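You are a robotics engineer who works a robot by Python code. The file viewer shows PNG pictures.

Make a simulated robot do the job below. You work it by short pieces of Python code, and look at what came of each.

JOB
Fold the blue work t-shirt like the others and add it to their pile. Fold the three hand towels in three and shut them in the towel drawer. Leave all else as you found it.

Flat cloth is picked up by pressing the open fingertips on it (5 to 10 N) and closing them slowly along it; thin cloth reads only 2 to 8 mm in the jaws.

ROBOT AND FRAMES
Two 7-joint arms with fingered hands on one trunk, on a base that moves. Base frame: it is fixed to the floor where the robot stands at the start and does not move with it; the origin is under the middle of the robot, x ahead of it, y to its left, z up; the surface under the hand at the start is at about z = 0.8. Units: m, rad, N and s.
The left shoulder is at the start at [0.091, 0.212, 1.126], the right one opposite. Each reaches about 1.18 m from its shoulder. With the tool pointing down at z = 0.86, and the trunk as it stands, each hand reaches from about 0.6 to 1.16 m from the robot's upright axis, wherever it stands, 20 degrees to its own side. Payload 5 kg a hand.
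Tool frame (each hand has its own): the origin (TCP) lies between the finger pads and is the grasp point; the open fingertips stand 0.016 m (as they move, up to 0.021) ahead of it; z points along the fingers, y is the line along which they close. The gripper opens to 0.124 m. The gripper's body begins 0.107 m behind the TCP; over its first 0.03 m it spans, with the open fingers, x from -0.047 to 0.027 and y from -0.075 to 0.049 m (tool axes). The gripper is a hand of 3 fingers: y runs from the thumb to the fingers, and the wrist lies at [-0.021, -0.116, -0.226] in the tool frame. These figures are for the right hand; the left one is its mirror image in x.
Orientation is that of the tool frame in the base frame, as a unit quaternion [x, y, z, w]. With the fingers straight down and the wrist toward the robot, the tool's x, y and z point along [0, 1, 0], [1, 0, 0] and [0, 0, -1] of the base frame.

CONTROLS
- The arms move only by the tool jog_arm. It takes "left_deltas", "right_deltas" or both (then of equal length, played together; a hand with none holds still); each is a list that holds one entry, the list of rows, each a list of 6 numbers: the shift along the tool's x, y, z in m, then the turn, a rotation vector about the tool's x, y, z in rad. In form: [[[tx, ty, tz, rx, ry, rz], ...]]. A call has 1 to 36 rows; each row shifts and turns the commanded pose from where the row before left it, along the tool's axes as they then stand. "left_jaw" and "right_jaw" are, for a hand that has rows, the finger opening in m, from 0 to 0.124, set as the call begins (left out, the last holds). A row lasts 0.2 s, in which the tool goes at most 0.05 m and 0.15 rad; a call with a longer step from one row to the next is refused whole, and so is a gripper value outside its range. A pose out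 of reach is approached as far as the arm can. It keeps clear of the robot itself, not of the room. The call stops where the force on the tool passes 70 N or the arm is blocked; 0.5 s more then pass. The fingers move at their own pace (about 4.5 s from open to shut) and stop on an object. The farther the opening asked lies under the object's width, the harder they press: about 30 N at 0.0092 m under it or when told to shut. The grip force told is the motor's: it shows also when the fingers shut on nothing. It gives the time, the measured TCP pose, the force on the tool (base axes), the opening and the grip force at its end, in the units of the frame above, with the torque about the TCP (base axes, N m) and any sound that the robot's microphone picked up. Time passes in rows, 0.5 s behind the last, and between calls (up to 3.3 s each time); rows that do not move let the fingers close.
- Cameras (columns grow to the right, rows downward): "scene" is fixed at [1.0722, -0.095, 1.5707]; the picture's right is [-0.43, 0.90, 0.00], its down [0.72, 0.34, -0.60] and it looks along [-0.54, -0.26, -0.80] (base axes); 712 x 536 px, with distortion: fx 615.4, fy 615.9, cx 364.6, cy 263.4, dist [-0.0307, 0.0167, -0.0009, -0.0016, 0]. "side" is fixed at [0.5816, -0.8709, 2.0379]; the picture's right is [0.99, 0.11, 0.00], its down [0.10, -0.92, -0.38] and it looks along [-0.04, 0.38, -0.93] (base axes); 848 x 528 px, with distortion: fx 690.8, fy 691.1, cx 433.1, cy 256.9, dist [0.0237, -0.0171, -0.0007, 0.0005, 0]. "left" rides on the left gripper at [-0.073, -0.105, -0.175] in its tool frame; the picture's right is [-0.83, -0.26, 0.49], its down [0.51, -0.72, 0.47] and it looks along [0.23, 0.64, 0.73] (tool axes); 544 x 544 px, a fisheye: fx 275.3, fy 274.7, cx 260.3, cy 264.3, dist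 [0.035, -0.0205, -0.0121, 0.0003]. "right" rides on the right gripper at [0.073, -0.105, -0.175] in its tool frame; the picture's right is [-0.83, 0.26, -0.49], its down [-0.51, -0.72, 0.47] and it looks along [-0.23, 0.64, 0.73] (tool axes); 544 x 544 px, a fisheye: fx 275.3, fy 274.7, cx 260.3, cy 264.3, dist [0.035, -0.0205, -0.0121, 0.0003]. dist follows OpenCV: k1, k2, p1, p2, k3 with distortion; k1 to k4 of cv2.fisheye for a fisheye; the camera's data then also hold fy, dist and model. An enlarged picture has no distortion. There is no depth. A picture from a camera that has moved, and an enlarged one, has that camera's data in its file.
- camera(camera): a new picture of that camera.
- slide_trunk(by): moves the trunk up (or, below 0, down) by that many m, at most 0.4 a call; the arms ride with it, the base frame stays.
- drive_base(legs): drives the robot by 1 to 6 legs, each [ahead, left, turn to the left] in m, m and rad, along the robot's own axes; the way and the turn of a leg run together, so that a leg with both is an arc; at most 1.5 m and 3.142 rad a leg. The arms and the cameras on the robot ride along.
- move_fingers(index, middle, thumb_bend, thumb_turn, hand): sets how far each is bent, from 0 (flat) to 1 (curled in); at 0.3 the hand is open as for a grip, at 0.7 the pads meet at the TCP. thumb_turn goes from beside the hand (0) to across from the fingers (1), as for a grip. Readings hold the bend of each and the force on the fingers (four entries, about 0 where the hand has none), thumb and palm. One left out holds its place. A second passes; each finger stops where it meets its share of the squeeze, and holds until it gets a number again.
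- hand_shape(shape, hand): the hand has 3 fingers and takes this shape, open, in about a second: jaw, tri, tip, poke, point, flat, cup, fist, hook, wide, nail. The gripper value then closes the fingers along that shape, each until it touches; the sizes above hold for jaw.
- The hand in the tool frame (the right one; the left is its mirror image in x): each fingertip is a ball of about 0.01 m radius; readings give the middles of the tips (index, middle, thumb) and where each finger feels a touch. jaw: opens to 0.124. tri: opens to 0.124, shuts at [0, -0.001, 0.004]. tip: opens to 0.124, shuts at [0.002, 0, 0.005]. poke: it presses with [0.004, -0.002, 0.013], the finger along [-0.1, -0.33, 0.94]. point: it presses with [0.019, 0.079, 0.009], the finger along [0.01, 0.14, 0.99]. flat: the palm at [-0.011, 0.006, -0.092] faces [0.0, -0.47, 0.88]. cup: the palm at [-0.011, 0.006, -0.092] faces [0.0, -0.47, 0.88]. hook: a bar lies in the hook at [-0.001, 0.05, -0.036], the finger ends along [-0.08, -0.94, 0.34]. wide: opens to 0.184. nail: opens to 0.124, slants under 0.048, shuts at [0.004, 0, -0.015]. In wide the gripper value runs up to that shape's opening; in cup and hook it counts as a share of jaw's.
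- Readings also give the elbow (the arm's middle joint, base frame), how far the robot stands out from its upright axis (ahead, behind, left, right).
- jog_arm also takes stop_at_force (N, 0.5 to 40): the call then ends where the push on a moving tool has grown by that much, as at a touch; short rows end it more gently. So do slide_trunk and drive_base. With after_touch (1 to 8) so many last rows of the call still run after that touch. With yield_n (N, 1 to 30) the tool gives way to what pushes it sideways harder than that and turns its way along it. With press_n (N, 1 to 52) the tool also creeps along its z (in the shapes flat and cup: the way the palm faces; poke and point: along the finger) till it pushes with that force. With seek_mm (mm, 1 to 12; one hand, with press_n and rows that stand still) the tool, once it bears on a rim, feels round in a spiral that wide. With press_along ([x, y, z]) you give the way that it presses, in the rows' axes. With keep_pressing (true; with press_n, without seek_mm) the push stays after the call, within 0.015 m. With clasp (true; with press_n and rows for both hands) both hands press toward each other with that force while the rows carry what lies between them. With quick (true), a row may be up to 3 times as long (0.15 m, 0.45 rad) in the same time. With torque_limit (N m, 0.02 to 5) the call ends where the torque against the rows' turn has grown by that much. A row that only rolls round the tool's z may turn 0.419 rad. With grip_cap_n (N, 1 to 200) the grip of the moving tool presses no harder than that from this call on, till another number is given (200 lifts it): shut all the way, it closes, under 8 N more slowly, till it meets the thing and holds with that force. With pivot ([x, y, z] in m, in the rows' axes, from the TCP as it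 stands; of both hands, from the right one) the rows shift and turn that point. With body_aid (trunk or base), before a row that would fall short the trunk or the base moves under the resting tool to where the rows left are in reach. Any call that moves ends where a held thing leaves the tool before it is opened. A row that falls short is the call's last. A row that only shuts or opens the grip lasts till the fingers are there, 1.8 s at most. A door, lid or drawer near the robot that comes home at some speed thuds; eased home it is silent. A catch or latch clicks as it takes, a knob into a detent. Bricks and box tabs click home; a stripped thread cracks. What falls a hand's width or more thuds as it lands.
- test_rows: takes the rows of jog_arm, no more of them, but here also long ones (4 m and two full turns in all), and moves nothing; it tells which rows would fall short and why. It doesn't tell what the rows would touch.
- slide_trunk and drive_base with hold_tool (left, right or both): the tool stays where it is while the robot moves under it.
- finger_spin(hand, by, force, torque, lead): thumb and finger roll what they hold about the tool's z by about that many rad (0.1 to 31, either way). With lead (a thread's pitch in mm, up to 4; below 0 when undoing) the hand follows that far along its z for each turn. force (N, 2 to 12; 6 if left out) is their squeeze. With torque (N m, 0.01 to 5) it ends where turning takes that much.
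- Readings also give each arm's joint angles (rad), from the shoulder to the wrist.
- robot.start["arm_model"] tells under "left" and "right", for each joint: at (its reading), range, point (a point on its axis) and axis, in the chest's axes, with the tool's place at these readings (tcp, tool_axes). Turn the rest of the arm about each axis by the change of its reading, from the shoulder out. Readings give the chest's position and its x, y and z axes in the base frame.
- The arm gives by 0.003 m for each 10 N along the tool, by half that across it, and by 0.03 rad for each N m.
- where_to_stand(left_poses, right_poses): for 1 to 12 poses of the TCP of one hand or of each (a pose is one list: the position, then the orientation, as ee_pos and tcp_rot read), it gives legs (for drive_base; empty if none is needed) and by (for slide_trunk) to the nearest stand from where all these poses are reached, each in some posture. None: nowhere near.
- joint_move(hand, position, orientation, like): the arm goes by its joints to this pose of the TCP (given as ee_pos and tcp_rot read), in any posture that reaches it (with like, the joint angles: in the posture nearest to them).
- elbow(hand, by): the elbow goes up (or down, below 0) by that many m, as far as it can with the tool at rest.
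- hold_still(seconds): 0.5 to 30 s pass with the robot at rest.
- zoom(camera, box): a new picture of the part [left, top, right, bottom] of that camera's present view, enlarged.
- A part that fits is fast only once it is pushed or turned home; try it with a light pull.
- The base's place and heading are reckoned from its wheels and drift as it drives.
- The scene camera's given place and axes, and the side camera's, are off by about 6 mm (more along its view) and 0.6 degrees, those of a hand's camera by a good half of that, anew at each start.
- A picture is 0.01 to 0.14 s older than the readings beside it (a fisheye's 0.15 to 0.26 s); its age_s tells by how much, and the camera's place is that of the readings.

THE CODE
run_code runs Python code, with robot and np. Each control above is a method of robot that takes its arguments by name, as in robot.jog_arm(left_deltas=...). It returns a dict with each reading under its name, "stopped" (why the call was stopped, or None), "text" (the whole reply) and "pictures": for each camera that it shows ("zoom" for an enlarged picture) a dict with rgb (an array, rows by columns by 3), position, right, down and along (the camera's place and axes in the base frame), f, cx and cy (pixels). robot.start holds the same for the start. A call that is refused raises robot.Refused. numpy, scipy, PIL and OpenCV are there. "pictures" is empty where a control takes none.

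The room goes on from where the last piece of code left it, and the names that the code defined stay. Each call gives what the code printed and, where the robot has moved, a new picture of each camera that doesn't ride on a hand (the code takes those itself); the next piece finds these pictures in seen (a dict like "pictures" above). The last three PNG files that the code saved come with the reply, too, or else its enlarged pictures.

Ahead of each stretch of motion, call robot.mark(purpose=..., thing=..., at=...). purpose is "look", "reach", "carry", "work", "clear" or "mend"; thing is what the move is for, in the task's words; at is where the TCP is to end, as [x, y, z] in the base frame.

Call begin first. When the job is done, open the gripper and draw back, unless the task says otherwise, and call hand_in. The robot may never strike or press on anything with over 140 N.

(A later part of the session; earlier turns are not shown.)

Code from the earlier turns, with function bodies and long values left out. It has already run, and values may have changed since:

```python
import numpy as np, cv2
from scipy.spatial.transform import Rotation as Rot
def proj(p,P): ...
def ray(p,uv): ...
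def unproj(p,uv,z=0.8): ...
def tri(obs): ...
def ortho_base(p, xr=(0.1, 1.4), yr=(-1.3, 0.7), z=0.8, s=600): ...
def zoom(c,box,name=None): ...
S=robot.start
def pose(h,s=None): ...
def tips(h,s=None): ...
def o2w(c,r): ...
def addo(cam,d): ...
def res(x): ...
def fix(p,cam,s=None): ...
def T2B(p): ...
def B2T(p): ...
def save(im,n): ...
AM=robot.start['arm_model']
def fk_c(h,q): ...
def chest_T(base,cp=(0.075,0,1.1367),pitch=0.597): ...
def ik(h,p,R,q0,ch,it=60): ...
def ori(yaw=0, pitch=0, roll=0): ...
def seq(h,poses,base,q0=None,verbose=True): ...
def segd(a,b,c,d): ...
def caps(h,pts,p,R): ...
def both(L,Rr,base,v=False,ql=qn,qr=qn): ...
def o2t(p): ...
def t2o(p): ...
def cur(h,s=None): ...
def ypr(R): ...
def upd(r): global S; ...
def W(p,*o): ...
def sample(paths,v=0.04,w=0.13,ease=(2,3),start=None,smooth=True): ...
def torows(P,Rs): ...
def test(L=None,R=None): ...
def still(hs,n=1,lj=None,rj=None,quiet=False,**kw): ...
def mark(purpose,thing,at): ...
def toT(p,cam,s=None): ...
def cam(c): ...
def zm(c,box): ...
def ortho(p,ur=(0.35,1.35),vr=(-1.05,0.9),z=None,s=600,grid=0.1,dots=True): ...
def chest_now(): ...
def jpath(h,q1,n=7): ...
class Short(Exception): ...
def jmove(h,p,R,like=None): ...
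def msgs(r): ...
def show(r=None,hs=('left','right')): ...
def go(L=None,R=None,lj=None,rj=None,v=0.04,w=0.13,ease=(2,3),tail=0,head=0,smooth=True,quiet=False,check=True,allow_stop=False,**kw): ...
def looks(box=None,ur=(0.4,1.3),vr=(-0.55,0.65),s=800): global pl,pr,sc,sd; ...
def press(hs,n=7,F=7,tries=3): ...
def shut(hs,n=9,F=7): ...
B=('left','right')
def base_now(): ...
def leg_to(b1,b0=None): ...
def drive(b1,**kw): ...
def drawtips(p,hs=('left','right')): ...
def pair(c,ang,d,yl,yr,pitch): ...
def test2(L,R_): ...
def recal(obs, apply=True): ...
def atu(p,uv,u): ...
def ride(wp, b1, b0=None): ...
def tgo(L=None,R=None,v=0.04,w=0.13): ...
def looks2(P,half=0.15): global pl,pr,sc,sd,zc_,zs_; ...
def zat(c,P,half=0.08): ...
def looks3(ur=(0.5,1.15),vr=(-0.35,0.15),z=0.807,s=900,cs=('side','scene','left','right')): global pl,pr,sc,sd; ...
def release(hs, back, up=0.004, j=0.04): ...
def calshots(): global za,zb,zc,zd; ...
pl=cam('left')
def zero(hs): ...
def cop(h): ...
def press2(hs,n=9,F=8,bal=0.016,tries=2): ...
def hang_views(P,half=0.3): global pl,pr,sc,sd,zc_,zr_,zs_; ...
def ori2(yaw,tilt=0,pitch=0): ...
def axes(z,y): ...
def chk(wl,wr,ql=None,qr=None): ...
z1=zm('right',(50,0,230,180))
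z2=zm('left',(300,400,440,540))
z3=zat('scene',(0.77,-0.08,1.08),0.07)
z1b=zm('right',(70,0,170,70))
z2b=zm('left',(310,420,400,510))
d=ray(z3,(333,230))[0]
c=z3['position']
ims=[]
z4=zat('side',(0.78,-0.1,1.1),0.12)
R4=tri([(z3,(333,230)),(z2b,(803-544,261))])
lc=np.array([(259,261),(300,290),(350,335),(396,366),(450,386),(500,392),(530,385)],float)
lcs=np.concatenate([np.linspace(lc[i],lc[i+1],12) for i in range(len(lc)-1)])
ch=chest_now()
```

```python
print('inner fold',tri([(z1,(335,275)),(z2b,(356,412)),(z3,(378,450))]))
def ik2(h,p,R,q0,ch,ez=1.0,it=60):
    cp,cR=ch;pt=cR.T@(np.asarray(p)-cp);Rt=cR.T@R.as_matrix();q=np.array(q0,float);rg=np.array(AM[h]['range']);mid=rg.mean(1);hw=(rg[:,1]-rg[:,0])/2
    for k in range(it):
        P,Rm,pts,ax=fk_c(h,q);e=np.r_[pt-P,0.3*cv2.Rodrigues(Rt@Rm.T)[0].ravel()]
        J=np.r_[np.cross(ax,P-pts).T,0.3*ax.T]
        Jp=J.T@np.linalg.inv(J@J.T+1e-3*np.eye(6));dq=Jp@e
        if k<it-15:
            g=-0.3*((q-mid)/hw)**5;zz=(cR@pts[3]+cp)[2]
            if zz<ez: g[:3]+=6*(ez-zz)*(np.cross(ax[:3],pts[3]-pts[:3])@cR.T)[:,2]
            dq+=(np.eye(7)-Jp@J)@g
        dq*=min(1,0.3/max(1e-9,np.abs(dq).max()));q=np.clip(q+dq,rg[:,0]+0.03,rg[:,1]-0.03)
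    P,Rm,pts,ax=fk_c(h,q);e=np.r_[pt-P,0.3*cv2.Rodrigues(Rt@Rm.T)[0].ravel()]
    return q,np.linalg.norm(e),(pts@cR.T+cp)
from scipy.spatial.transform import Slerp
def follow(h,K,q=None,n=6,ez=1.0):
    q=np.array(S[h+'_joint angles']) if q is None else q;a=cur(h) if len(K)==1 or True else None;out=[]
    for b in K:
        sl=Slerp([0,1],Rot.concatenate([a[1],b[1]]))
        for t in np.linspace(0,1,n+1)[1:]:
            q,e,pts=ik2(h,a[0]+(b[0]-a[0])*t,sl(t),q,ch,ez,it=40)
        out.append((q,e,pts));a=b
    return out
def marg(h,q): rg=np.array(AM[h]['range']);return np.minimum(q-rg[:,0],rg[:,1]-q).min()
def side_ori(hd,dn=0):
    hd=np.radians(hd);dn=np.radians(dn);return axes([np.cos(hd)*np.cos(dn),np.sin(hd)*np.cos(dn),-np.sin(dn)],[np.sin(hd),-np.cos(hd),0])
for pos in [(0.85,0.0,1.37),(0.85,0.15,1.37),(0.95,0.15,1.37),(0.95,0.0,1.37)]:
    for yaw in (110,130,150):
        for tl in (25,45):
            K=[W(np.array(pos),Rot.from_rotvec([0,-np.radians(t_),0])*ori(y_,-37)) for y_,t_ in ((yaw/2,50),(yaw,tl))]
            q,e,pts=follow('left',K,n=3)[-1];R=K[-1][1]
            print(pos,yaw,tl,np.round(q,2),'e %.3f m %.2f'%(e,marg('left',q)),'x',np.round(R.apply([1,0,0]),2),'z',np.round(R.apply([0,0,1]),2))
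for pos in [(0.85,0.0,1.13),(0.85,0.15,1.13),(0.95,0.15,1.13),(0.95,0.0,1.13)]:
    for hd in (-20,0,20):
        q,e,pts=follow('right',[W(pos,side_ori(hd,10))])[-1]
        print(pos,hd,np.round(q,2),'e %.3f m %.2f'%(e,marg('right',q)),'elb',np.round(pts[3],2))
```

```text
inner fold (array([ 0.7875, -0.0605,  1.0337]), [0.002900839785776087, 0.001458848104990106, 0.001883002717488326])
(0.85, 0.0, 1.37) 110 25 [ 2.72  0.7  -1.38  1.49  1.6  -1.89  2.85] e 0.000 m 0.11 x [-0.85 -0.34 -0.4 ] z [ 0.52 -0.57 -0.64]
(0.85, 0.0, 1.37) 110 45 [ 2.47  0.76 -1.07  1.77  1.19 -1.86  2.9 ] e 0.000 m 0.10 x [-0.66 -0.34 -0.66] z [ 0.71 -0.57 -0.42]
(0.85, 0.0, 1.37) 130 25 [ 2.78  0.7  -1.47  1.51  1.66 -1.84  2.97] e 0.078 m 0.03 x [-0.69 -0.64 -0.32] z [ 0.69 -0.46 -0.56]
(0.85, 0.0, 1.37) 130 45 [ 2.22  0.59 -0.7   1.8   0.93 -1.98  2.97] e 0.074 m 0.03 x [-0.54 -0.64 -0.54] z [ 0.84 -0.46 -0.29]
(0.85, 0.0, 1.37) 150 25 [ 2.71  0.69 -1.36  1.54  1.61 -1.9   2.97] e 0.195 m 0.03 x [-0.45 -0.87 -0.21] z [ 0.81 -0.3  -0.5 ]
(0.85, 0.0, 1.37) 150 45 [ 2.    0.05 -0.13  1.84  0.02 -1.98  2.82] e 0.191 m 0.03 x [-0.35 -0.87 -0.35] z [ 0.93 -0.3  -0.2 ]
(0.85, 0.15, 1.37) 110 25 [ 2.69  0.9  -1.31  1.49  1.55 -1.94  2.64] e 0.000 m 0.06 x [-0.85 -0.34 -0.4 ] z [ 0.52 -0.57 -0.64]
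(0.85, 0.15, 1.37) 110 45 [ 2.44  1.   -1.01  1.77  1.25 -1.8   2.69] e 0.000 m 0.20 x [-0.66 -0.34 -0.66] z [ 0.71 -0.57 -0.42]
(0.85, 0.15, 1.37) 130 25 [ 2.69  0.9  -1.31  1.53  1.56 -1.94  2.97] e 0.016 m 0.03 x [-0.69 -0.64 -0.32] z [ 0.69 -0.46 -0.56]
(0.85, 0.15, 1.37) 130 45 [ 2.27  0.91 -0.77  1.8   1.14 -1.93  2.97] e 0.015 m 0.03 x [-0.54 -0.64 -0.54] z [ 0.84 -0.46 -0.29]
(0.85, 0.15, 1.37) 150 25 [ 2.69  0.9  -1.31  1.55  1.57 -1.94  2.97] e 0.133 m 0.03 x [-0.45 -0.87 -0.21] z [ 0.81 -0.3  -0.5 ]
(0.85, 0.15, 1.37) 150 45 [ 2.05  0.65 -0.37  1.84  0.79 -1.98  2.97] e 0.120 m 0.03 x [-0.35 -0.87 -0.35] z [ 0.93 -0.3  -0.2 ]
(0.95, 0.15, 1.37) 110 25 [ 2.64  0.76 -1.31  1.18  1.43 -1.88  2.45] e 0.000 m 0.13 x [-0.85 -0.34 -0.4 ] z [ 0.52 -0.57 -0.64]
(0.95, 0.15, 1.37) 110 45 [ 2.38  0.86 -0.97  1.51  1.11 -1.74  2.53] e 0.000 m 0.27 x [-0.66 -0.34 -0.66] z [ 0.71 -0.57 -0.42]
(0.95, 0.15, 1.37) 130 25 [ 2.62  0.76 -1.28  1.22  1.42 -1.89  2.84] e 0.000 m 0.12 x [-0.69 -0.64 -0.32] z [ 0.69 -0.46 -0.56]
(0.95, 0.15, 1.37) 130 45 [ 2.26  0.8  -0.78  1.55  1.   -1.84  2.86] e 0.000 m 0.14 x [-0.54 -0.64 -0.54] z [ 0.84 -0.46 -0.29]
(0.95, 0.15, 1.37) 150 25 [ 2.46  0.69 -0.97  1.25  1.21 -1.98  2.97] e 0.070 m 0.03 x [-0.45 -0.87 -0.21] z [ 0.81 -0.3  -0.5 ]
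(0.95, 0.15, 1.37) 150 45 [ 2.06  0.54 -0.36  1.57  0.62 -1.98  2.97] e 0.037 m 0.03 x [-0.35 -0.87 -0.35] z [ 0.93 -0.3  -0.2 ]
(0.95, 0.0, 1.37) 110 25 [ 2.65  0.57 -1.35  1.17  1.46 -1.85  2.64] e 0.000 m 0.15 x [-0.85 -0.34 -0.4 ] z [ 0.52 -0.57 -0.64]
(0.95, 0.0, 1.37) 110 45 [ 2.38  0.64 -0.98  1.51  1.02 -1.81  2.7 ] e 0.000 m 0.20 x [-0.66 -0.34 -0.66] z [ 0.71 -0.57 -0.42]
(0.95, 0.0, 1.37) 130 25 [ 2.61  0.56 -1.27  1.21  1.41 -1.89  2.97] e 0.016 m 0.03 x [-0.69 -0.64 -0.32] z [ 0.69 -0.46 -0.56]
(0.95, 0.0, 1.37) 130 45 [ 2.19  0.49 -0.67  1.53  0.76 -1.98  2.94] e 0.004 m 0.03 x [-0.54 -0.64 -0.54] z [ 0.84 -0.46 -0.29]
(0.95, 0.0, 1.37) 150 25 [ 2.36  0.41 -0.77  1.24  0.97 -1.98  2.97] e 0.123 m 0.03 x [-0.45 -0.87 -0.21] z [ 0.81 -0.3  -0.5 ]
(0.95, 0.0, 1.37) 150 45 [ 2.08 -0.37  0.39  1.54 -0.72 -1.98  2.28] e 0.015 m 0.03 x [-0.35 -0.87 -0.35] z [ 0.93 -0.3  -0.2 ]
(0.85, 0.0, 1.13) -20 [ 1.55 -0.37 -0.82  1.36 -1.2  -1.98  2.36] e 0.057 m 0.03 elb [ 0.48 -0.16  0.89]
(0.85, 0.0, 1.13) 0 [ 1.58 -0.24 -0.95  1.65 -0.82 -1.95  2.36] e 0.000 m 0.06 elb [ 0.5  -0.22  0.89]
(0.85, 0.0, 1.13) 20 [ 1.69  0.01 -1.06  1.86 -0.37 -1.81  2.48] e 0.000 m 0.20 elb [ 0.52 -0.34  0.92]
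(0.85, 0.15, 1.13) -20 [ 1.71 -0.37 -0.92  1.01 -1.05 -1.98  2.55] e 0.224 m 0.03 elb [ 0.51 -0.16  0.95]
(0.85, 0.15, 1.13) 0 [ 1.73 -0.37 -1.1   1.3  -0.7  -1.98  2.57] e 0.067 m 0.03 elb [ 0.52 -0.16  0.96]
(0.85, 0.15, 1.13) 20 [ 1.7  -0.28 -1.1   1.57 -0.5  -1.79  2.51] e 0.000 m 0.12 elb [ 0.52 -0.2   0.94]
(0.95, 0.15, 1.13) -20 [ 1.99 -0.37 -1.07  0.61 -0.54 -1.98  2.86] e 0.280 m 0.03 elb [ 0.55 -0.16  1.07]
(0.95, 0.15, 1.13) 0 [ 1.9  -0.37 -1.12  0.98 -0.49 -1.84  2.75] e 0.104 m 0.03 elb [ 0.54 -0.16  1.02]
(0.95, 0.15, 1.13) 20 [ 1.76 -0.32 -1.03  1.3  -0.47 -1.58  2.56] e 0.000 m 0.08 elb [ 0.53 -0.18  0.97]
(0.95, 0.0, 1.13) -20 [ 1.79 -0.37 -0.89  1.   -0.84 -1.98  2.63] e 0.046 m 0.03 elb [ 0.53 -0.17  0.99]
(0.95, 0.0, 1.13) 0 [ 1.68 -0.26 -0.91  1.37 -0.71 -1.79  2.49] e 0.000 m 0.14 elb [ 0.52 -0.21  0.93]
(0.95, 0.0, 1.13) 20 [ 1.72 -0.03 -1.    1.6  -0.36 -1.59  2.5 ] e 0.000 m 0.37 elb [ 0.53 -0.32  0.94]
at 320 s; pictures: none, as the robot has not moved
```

```python
def dense(c,n=12): c=np.array(c,float);return np.concatenate([np.linspace(c[i],c[i+1],n) for i in range(len(c)-1)])
rc=dense([(375,80),(410,120),(445,165),(470,200),(479,230),(470,252),(440,260),(400,265),(340,272)])
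for px in [(345,250),(340,275),(347,305),(365,333),(400,350),(430,359),(442,355)]:
    r=sorted((tri([(z4,px),(z1,q)])+(q,) for q in rc),key=lambda t:t[1][0])[:1]
    print(px,[(np.round(b[0],3),np.round(b[1][0],4),np.round(b[2])) for b in r])
lc2=dense([(300,290),(350,335),(396,366),(450,386),(500,392),(530,385),(543,360)])
for px in [(345,250),(340,275),(347,305),(365,333),(400,350)]:
    r=sorted((tri([(z4,px),(z2b,q)])+(q,) for q in lc2),key=lambda t:t[1][0])[:1]
    print(px,[(np.round(b[0],3),np.round(b[1][0],4),np.round(b[2])) for b in r])
for hd in (35,45,60):
  for dn in (0,20):
    q,e,pts=follow('right',[W((0.765,-0.11,1.135),side_ori(hd,dn))])[-1]
    print(hd,dn,np.round(q,2),'e %.3f m %.2f'%(e,marg('right',q)),'elb',np.round(pts[3],2))
ims=[ortho(p,(0.68,0.92),(-0.22,0.02),z=1.11,s=1800,grid=0.02) for p in (z4,z2,pl)]
save(np.hstack(ims),'a.png')
```

```text
(345, 250) [(array([ 0.745, -0.12 ,  1.122]), np.float64(0.0001), array([394., 102.]))]
(340, 275) [(array([ 0.746, -0.131,  1.12 ]), np.float64(0.0), array([426., 140.]))]
(347, 305) [(array([ 0.753, -0.141,  1.115]), np.float64(0.0), array([456., 181.]))]
(365, 333) [(array([ 0.764, -0.132,  1.082]), np.float64(0.0), array([436., 260.]))]
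(400, 350) [(array([ 0.781, -0.146,  1.101]), np.float64(0.0), array([478., 232.]))]
(430, 359) [(array([ 0.794, -0.14 ,  1.092]), np.float64(0.0001), array([473., 244.]))]
(442, 355) [(array([ 0.799, -0.129,  1.079]), np.float64(0.0002), array([454., 256.]))]
(345, 250) [(array([ 0.745, -0.128,  1.136]), np.float64(0.0002), array([543., 360.]))]
(340, 275) [(array([ 0.748, -0.13 ,  1.12 ]), np.float64(0.0024), array([543., 360.]))]
(347, 305) [(array([ 0.755, -0.13 ,  1.099]), np.float64(0.0025), array([543., 360.]))]
(365, 333) [(array([ 0.764, -0.129,  1.078]), np.float64(0.0001), array([543., 360.]))]
(400, 350) [(array([ 0.781, -0.104,  1.03 ]), np.float64(0.0001), array([477., 389.]))]
35 0 [ 1.64  0.45 -1.08  2.28 -0.21 -1.54  2.66] e 0.000 m 0.24 elb [ 0.45 -0.54  0.92]
35 20 [ 1.76  0.39 -0.99  2.25  0.14 -1.77  2.41] e 0.000 m 0.23 elb [ 0.49 -0.52  0.96]
45 0 [ 1.62  0.54 -1.03  2.29 -0.08 -1.31  2.66] e 0.000 m 0.23 elb [ 0.43 -0.58  0.92]
45 20 [ 1.75  0.49 -0.96  2.26  0.29 -1.55  2.36] e 0.000 m 0.25 elb [ 0.46 -0.56  0.97]
60 0 [ 1.59  0.65 -0.95  2.24  0.14 -0.94  2.56] e 0.000 m 0.27 elb [ 0.39 -0.61  0.92]
60 20 [ 1.74  0.61 -0.92  2.22  0.52 -1.22  2.22] e 0.000 m 0.29 elb [ 0.43 -0.61  0.98]
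at 320 s; pictures: a.png
```

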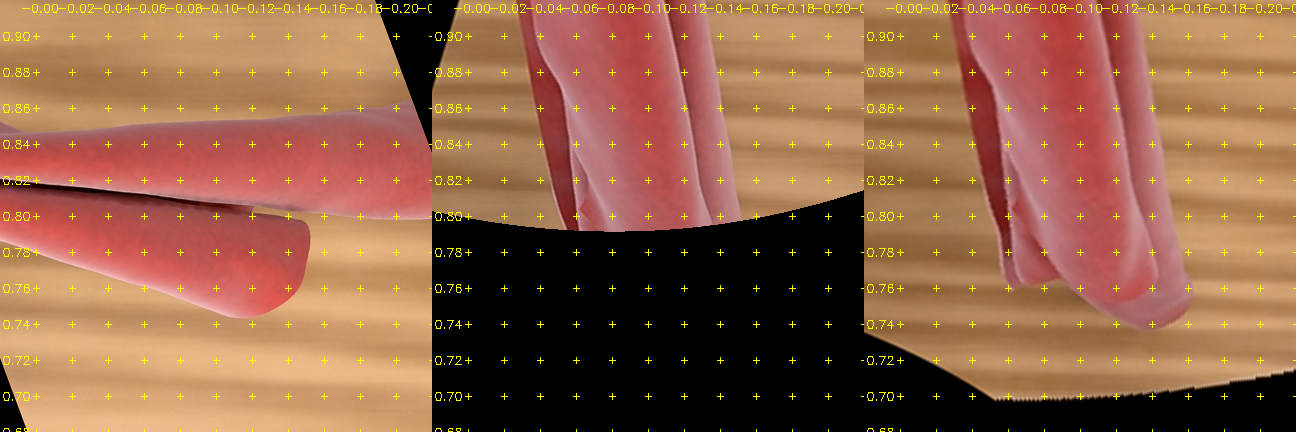

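```python
Re=side_ori(25,18);ze=Re.apply([0,0,1])
E=np.array([0.780,-0.113,1.147])-0.008*ze;print(E,ze)
K=[W(E-0.11*ze+[0,-0.04,-0.03],Slerp([0,1],Rot.concatenate([cur('right')[1],Re]))(0.8)),W(E-0.055*ze,Re),W(E,Re)]
for o in follow('right',K): print(np.round(o[0],2),'%.3f'%o[1],np.round(o[2][3],2))
print(tgo(None,K))
chk(cur('left'),K[-1],qr=o[0])
print(robot.test_rows(right_deltas=[torows(*sample({'right':K},0.04,0.13,(2,3))['right'])])['text'])
```

```text
[ 0.7731 -0.1162  1.1495] [ 0.8619  0.4019 -0.309 ]
[ 2.01  0.67 -1.07  2.46  0.53 -1.89  2.44] 0.000 [ 0.44 -0.63  1.08]
[ 1.74  0.31 -0.93  2.32 -0.01 -1.98  2.36] 0.023 [ 0.5  -0.48  0.95]
[ 1.74  0.28 -0.97  2.2  -0.04 -1.94  2.38] 0.000 [ 0.5  -0.47  0.95]
(16, ['every row is in reach'])
L [ 2.42  0.67 -1.03  1.85  0.88 -1.59  0.95] 0.000 R [ 1.32 -0.15 -0.58  2.2  -0.5  -1.76  1.75] 0.000 clear 0.117 elbows [0.57 0.33 1.24] [ 0.44 -0.26  0.79]
every row is in reach
right fingertips at the last pose, as now bent (base frame): [[0.728, -0.331, 1.156], [0.721, -0.333, 1.133], [0.713, -0.274, 1.148]]
at 320 s; pictures: scene, side
```

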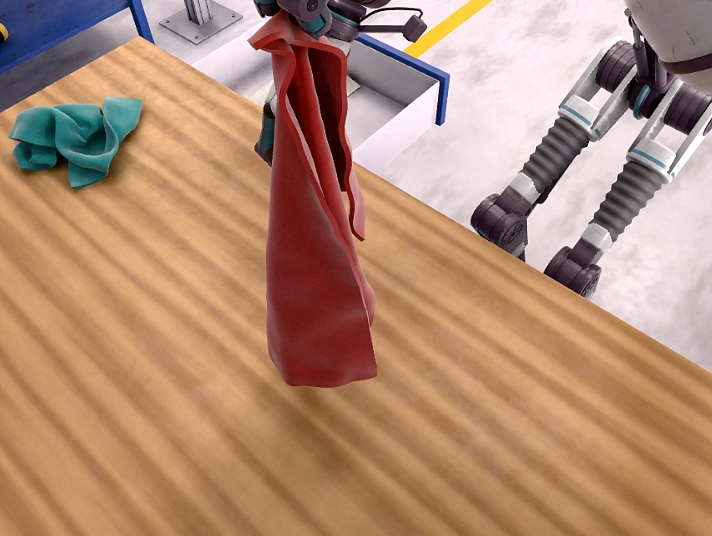

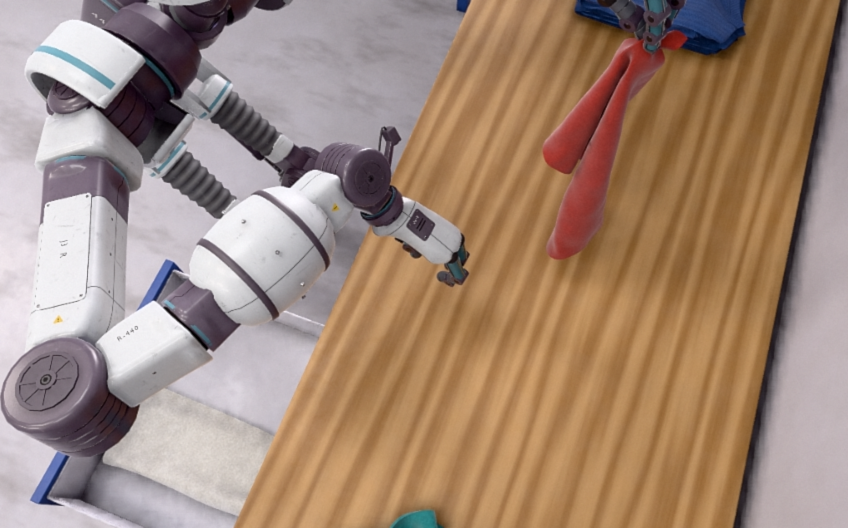

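```python
pL0,RL0=cur('left')
for pL,dy in [((0.95,-0.06,1.39),20),((0.98,-0.04,1.40),20),((0.98,-0.04,1.40),30)]:
    Rz=Rot.from_rotvec([0,0,np.radians(dy)]);pL=np.array(pL)
    wl=W(pL,Rz*RL0);E2=pL+Rz.apply(E-pL0);Re2=Rz*Re;z2_=Re2.apply([0,0,1])
    K=[W(E2-0.16*z2_+[0,-0.02,-0.05],Slerp([0,1],Rot.concatenate([cur('right')[1],Re2]))(0.75)),W(E2-0.06*z2_,Re2),W(E2,Re2)]
    print(pL,dy,np.round(E2,3))
    for ez in (1.0,0):
        for o in follow('right',K,ez=ez): print('  ',ez,np.round(o[0],2),'%.3f'%o[1],np.round(o[2][3],2))
    chk(wl,K[-1],qr=o[0]);print(tgo([wl],K))
```

```text
[ 0.95 -0.06  1.39] 20 [ 0.908 -0.111  1.171]
   1.0 [ 1.9   0.75 -0.89  2.11  0.76 -1.36  1.95] 0.000 [ 0.4  -0.66  1.05]
   1.0 [ 1.77  0.45 -0.82  2.01  0.35 -1.37  2.19] 0.000 [ 0.47 -0.55  0.98]
   1.0 [ 1.78  0.36 -0.88  1.89  0.29 -1.32  2.2 ] 0.000 [ 0.5  -0.51  0.97]
   0 [ 1.9   0.75 -0.89  2.11  0.76 -1.36  1.95] 0.000 [ 0.4  -0.66  1.05]
   0 [ 1.58  0.24 -0.56  2.01  0.23 -1.46  1.91] 0.000 [ 0.48 -0.46  0.89]
   0 [ 1.58  0.14 -0.59  1.89  0.15 -1.39  1.89] 0.000 [ 0.49 -0.41  0.88]
L [ 2.43  0.5  -1.08  1.49  0.6  -1.68  0.95] 0.000 R [ 1.57  0.14 -0.59  1.89  0.15 -1.39  1.89] 0.000 clear 0.116 elbows [0.59 0.25 1.26] [ 0.49 -0.41  0.88]
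Traceback (most recent call last):
  File "code97", line 9, in <module>
    chk(wl,K[-1],qr=o[0]);print(tgo([wl],K))
                                ~~~^^^^^^^^
  File "code48", line 4, in tgo
    paths={h:p for h,p in(('left',L),('right',R)) if p};sm=sample(paths,v,w)
                                                           ~~~~~~^^^^^^^^^^^
  File "code10", line 22, in sample
    assert all(len(K[h])==m for h in hs)
           ~~~^^^^^^^^^^^^^^^^^^^^^^^^^^
AssertionError
at 320 s; pictures: none, as the robot has not moved
```

```python
pL=np.array((0.97,-0.07,1.41));dy=22
Rz=Rot.from_rotvec([0,0,np.radians(dy)]);wl=W(pL,Rz*RL0);E2=pL+Rz.apply(E-pL0);Re2=Rz*Re;z2_=Re2.apply([0,0,1])
KR=[W(E2-0.19*z2_+[0,-0.02,-0.09],Slerp([0,1],Rot.concatenate([cur('right')[1],Re2]))(0.65)),W(E2-0.065*z2_,Re2)]
KL=[W(pL0+0.75*(pL-pL0),Rot.from_rotvec([0,0,np.radians(dy*0.75)])*RL0),wl]
print(E2,[np.round(k[0],3) for k in KR])
for o in follow('right',KR+[W(E2,Re2)],ez=0): print('  ',np.round(o[0],2),'%.3f'%o[1],np.round(o[2][3],2))
chk(wl,W(E2,Re2),qr=o[0]);print(tgo(KL,KR))
```

```text
[ 0.9296 -0.122   1.1912] [array([ 0.806, -0.274,  1.16 ]), array([ 0.887, -0.167,  1.211])]
   [ 1.98  0.83 -0.96  2.04  0.91 -1.29  1.77] 0.000 [ 0.38 -0.68  1.08]
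   [ 1.65  0.3  -0.57  1.94  0.34 -1.39  1.91] 0.000 [ 0.49 -0.48  0.92]
   [ 1.63  0.18 -0.58  1.82  0.24 -1.34  1.87] 0.000 [ 0.5  -0.43  0.91]
L [ 2.43  0.42 -1.04  1.37  0.53 -1.69  0.9 ] 0.000 R [ 1.63  0.17 -0.58  1.82  0.24 -1.34  1.87] 0.000 clear 0.113 elbows [0.6  0.22 1.26] [ 0.5  -0.43  0.91]
(14, ['every row is in reach'])
at 320 s; pictures: scene, side
```

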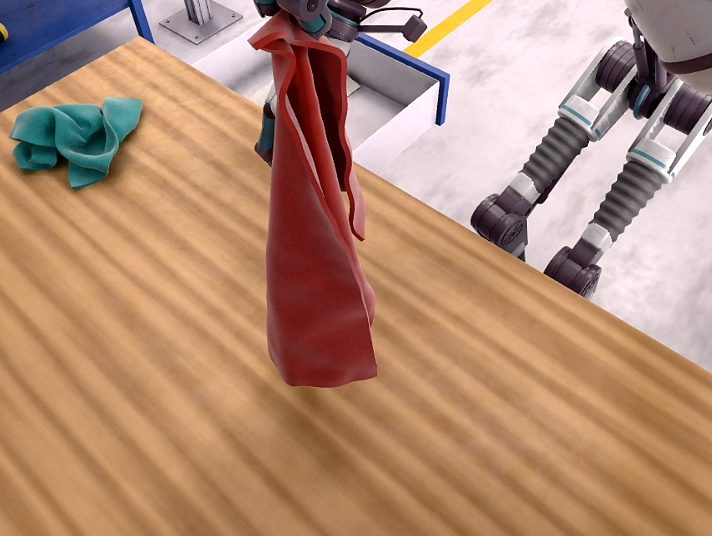

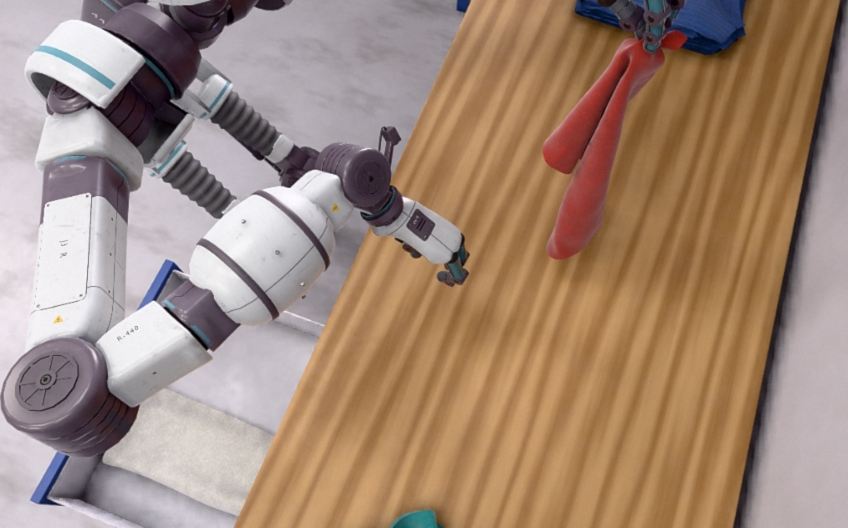

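```python
mark('reach','red hand towel',E2)
go(KL,KR,rj=0.075,v=0.035,w=0.11)
print(o2t(np.array(S['right_elbow'])) if 'right_elbow' in S else [k for k in S if 'elb' in k])
pl=cam('left');pr=cam('right');sd=cam('side');sc=cam('scene')
zs_=zat('side',E2,0.11);zc_=zat('scene',E2,0.12);zr_=zat('right',E2,0.11);zl_=zat('left',E2,0.11)
def dots(p,Ps,col=(0,255,0)):
    im=drawtips(p)
    for P in Ps:
        q=proj(p,np.array(P,float))
        if abs(q[0])<4000: cv2.drawMarker(im,(int(q[0]),int(q[1])),col,cv2.MARKER_CROSS,12,1)
    return im
R4p=pL+Rz.apply(R4[0]-pL0)
save(np.hstack([dots(zl_,[E2,R4p]),dots(zr_,[E2,R4p])]),'a.png');save(dots(zs_,[E2,R4p]),'b.png');save(dots(zc_,[E2,R4p]),'c.png')
```

```text
rows 15
stopped: None | t 323.1 | []
  left [ 0.969 -0.07   1.411] [11.6 31.9 -0.1] F [ 0.6  0.4 -0.5] w 0.0 g 30.0 ff [0.0, 0.1, 0.0, 0.0, 0.0, 0.0] q [ 2.4   0.39 -0.96  1.37  0.47 -1.71  0.86]
  right [ 0.887 -0.168  1.212] [-43.3   0.2  72. ] F [ 0.1 -0.6  0.5] w 0.0724 g 0.1 ff [0.1, 0.0, 0.1, 0.0, 0.0, 0.0] q [ 2.27  0.67 -1.41  1.94  0.56 -1.08  2.59]
[ 0.4387 -0.6272  1.1739]
at 325 s; pictures: scene, side, a.png, b.png, c.png
```

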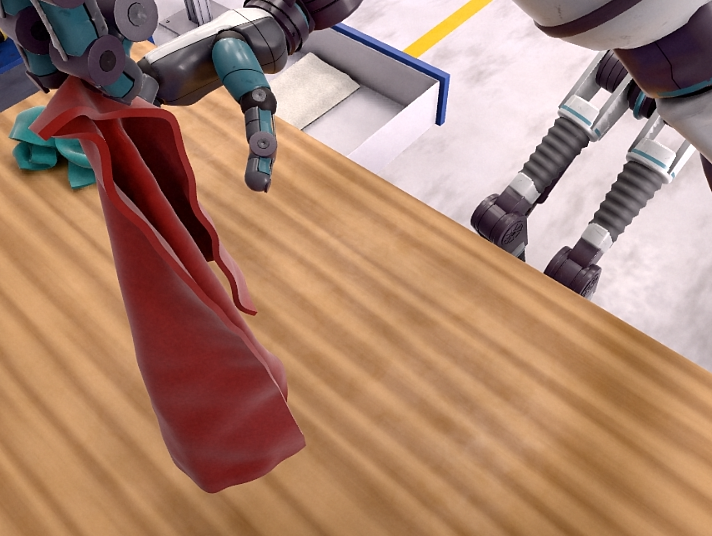

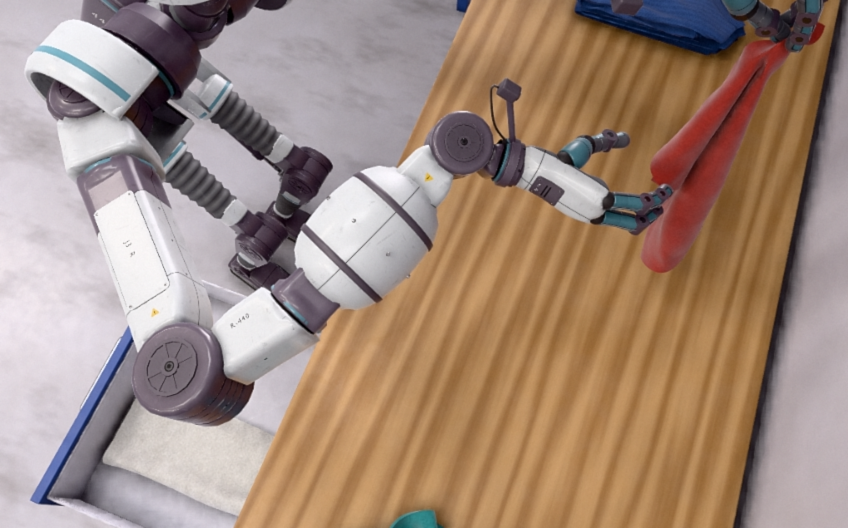

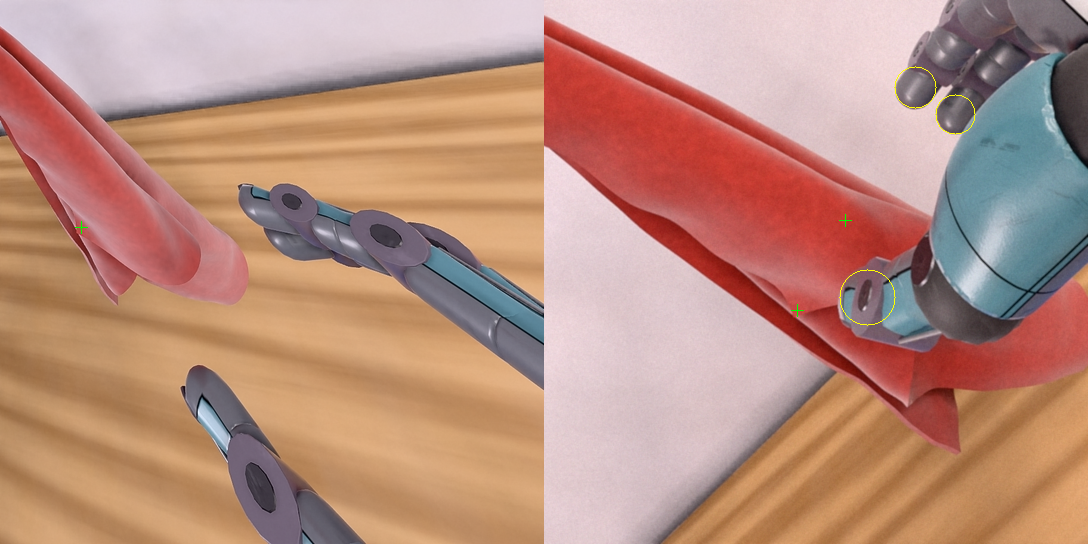

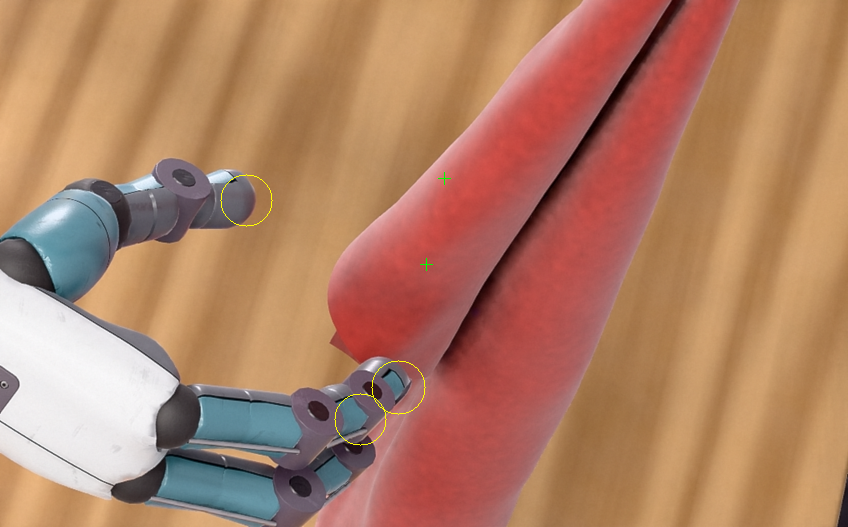

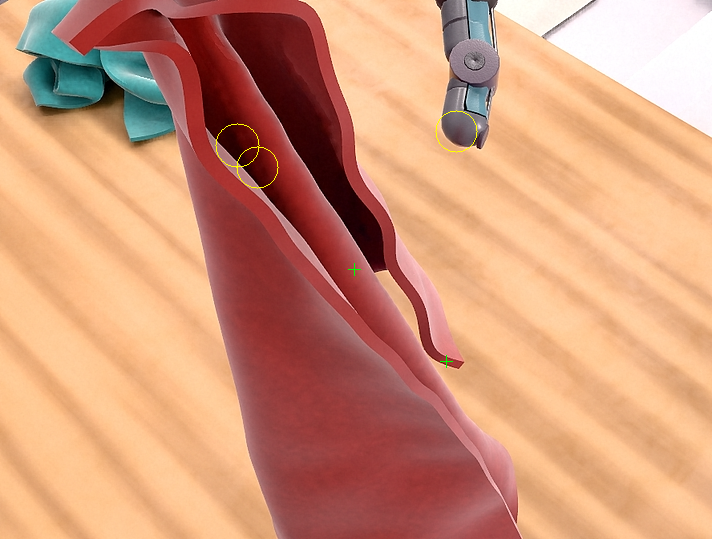

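```python
go(None,[W(E2+[0,0,-0.002],Re2)],v=0.02,quiet=True)
still(['right'],14,rj=0.0)
pl=cam('left');pr=cam('right');sd=cam('side');sc=cam('scene')
zs_=zat('side',E2,0.11);zc_=zat('scene',E2,0.12);zr_=zat('right',E2,0.11);zl_=zat('left',E2,0.09)
save(np.hstack([zl_['rgb'],zr_['rgb']]),'a.png');save(zs_['rgb'],'b.png');save(zc_['rgb'],'c.png')
```

```text
stopped: None | t 332.1 | []
  right [ 0.93  -0.122  1.189] [-43.   -0.2  71.9] F [ 0.3 -0.8  0.8] w 0.0 g 30.0 ff [0.0, 0.1, 0.0, 0.1, 0.0, 0.1] q [ 2.24  0.55 -1.42  1.82  0.5  -1.06  2.61]
at 332 s; pictures: scene, side, a.png, b.png, c.png
```

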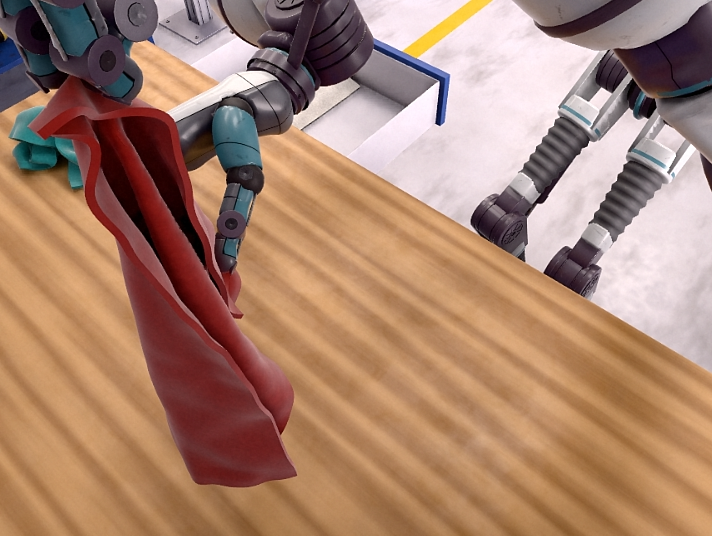

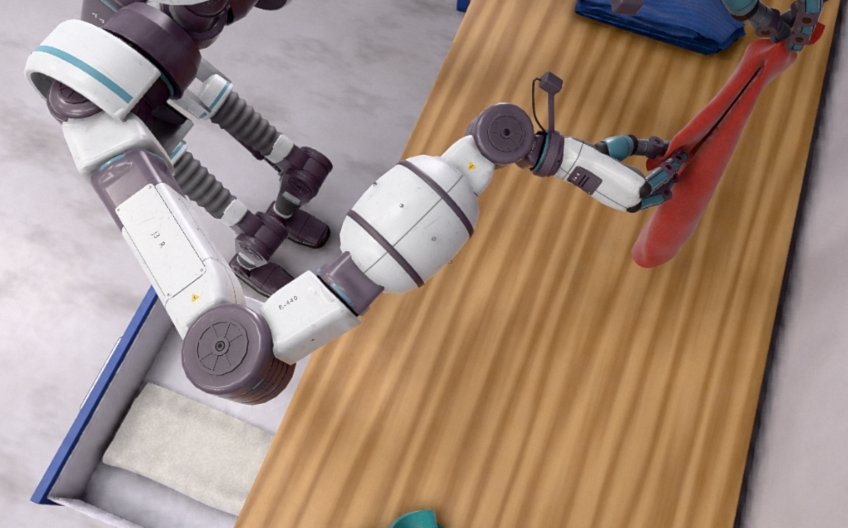

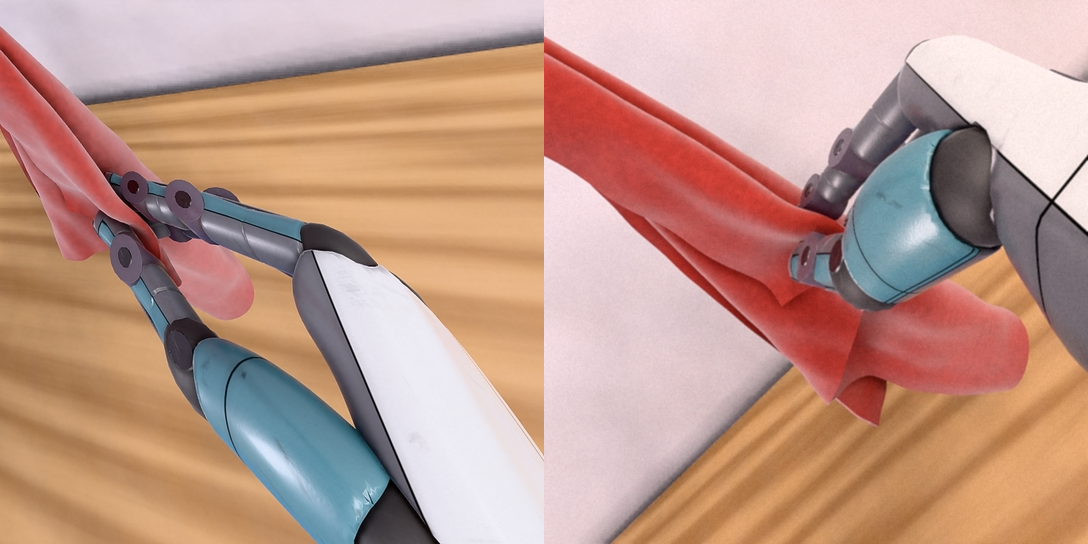

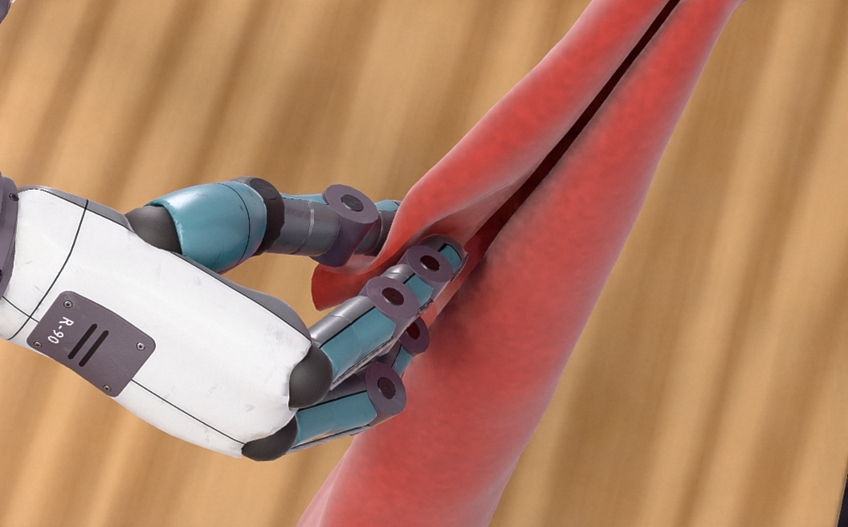

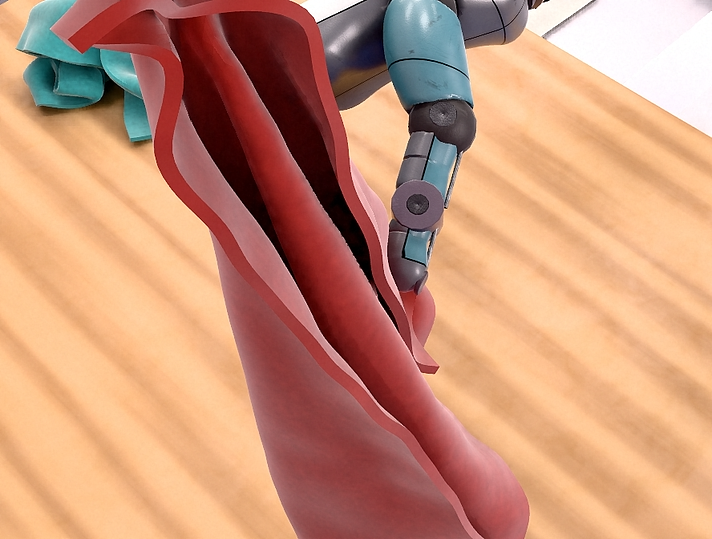

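```python
a0,b0=cur('left'),cur('right')
L1=W((1.06,0.012,1.345),0,32);R1=W((1.06,-0.210,1.29),0,32)
sL=Slerp([0,1],Rot.concatenate([a0[1],L1[1]]));sR=Slerp([0,1],Rot.concatenate([b0[1],R1[1]]))
d0=b0[0]-a0[0];d1=R1[0]-L1[0];KL=[];KR=[]
for t in (0.33,0.66,1):
    d=d0*(1-t)+d1*t;d*=(0.226 if t<1 else np.linalg.norm(d1))/np.linalg.norm(d);p=a0[0]*(1-t)+L1[0]*t
    KL.append(W(p,sL(t)));KR.append(W(p+d,sR(t)));chk(KL[-1],KR[-1])
mark('carry','red hand towel',R1[0])
go(KL,KR,v=0.03,w=0.11)
hang_views((1.05,-0.1,1.12),0.36)
```

```text
L [ 2.36  0.46 -0.96  1.37  0.52 -1.59  0.81] 0.000 R [ 1.96  0.42 -0.93  1.66  0.52 -1.2   1.69] 0.000 clear 0.106 elbows [0.61 0.24 1.23] [ 0.5  -0.53  1.06]
L [ 2.29  0.49 -0.9   1.34  0.54 -1.49  0.72] 0.000 R [ 2.15  0.4  -1.03  1.44  0.66 -1.16  1.21] 0.000 clear 0.067 elbows [0.61 0.25 1.2 ] [ 0.51 -0.52  1.14]
L [ 2.23  0.52 -0.84  1.3   0.57 -1.38  0.61] 0.000 R [ 2.27  0.25 -1.04  1.15  0.67 -1.16  0.68] 0.000 clear 0.044 elbows [0.61 0.26 1.18] [ 0.54 -0.46  1.19]
rows 15
stopped: None | t 335.7 | []
  left [1.06  0.012 1.344] [ 0.4 32.1 -0.2] F [ 0.8  0.1 -0.1] w 0.0 g 29.9 ff [0.1, 0.0, 0.1, 0.0, 0.0, 0.1] q [ 2.26  0.54 -0.9   1.3   0.6  -1.36  0.65]
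  right [ 1.06  -0.209  1.29 ] [ 0.2 32.1  0.1] F [-0.2  0.3  0.2] w 0.0 g 30.7 ff [0.1, 0.0, 0.0, 0.0, 0.1, 0.0] q [ 2.66  0.32 -1.77  1.16  1.11 -0.84  0.98]
at 339 s; pictures: scene, side, a.png, b.png, c.png
```

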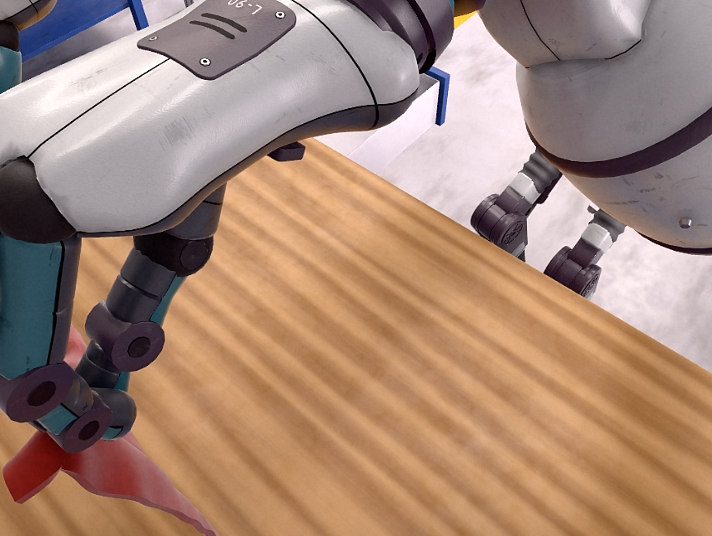

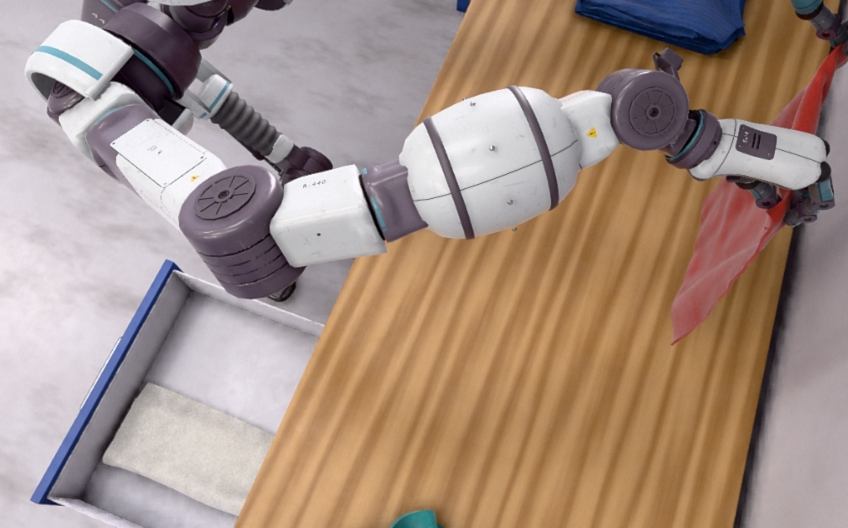

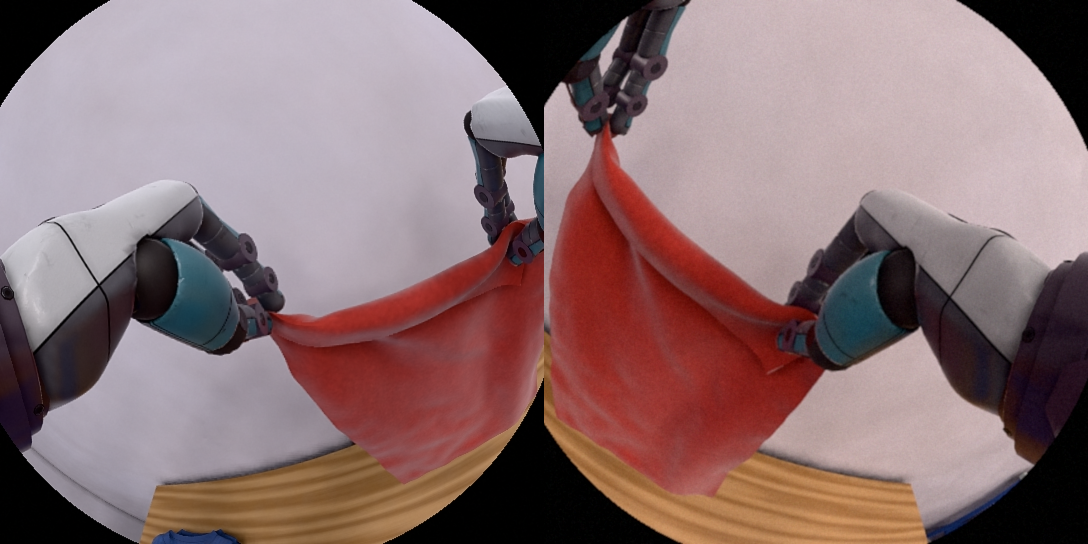

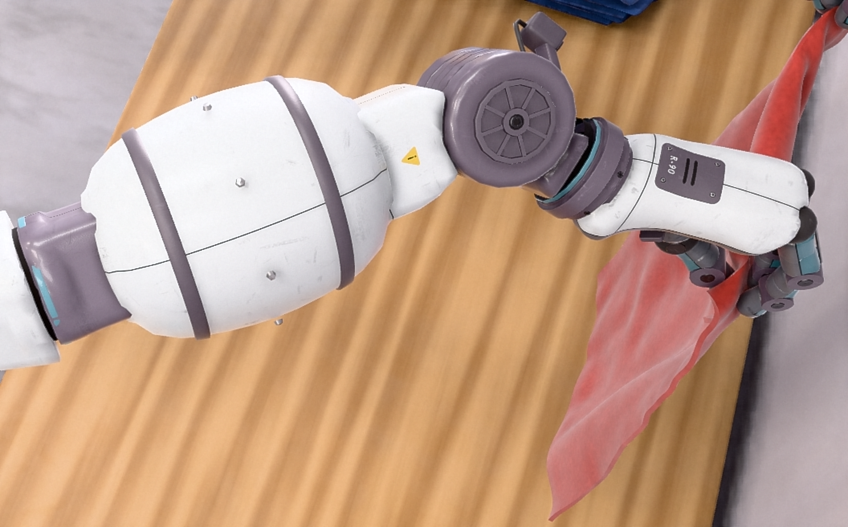

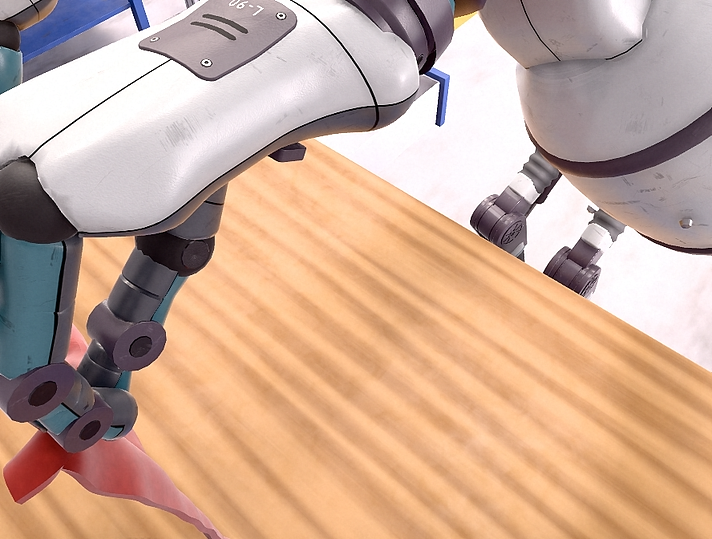

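```python
print('BR',tri([(pr,(171,494)),(sd,(672,345))]))
print('BL',tri([(pl,(403,483)),(pr,(8,415))]))
def vortho(p,u0,vr,zr,s=900,grid=0.05):
    H=int((zr[1]-zr[0])*s);Wd=int((vr[1]-vr[0])*s);vv,zz=np.meshgrid(vr[1]-np.arange(Wd)/s,zr[1]-np.arange(H)/s)
    uv=proj(p,np.stack([np.full_like(vv,u0),vv,zz],-1)).astype(np.float32);im=cv2.remap(p['rgb'],uv[...,0],uv[...,1],cv2.INTER_CUBIC)
    for z in np.arange(np.ceil(zr[0]/grid)*grid,zr[1],grid):
        r=int((zr[1]-z)*s);cv2.putText(im,f'{z:.2f}',(2,r+4),0,0.4,(255,255,0),1)
        for v in np.arange(np.ceil(vr[0]/grid)*grid,vr[1],grid):
            cv2.drawMarker(im,(int((vr[1]-v)*s),r),(255,255,0),cv2.MARKER_CROSS,6,1)
            if r<50: cv2.putText(im,f'{v:.2f}',(int((vr[1]-v)*s)-16,12),0,0.35,(255,255,0),1)
    return im
save(np.hstack([vortho(p,1.06,(-0.33,0.13),(0.82,1.39)) for p in (pl,pr)]),'a.png')
```

```text
BR (array([ 1.0533, -0.2835,  0.9139]), [0.004048007501264537, 0.004048007501264413])
BL (array([ 1.0348, -0.0025,  0.9603]), [0.006738588579017293, 0.006738588579017517])
at 339 s; pictures: a.png
```

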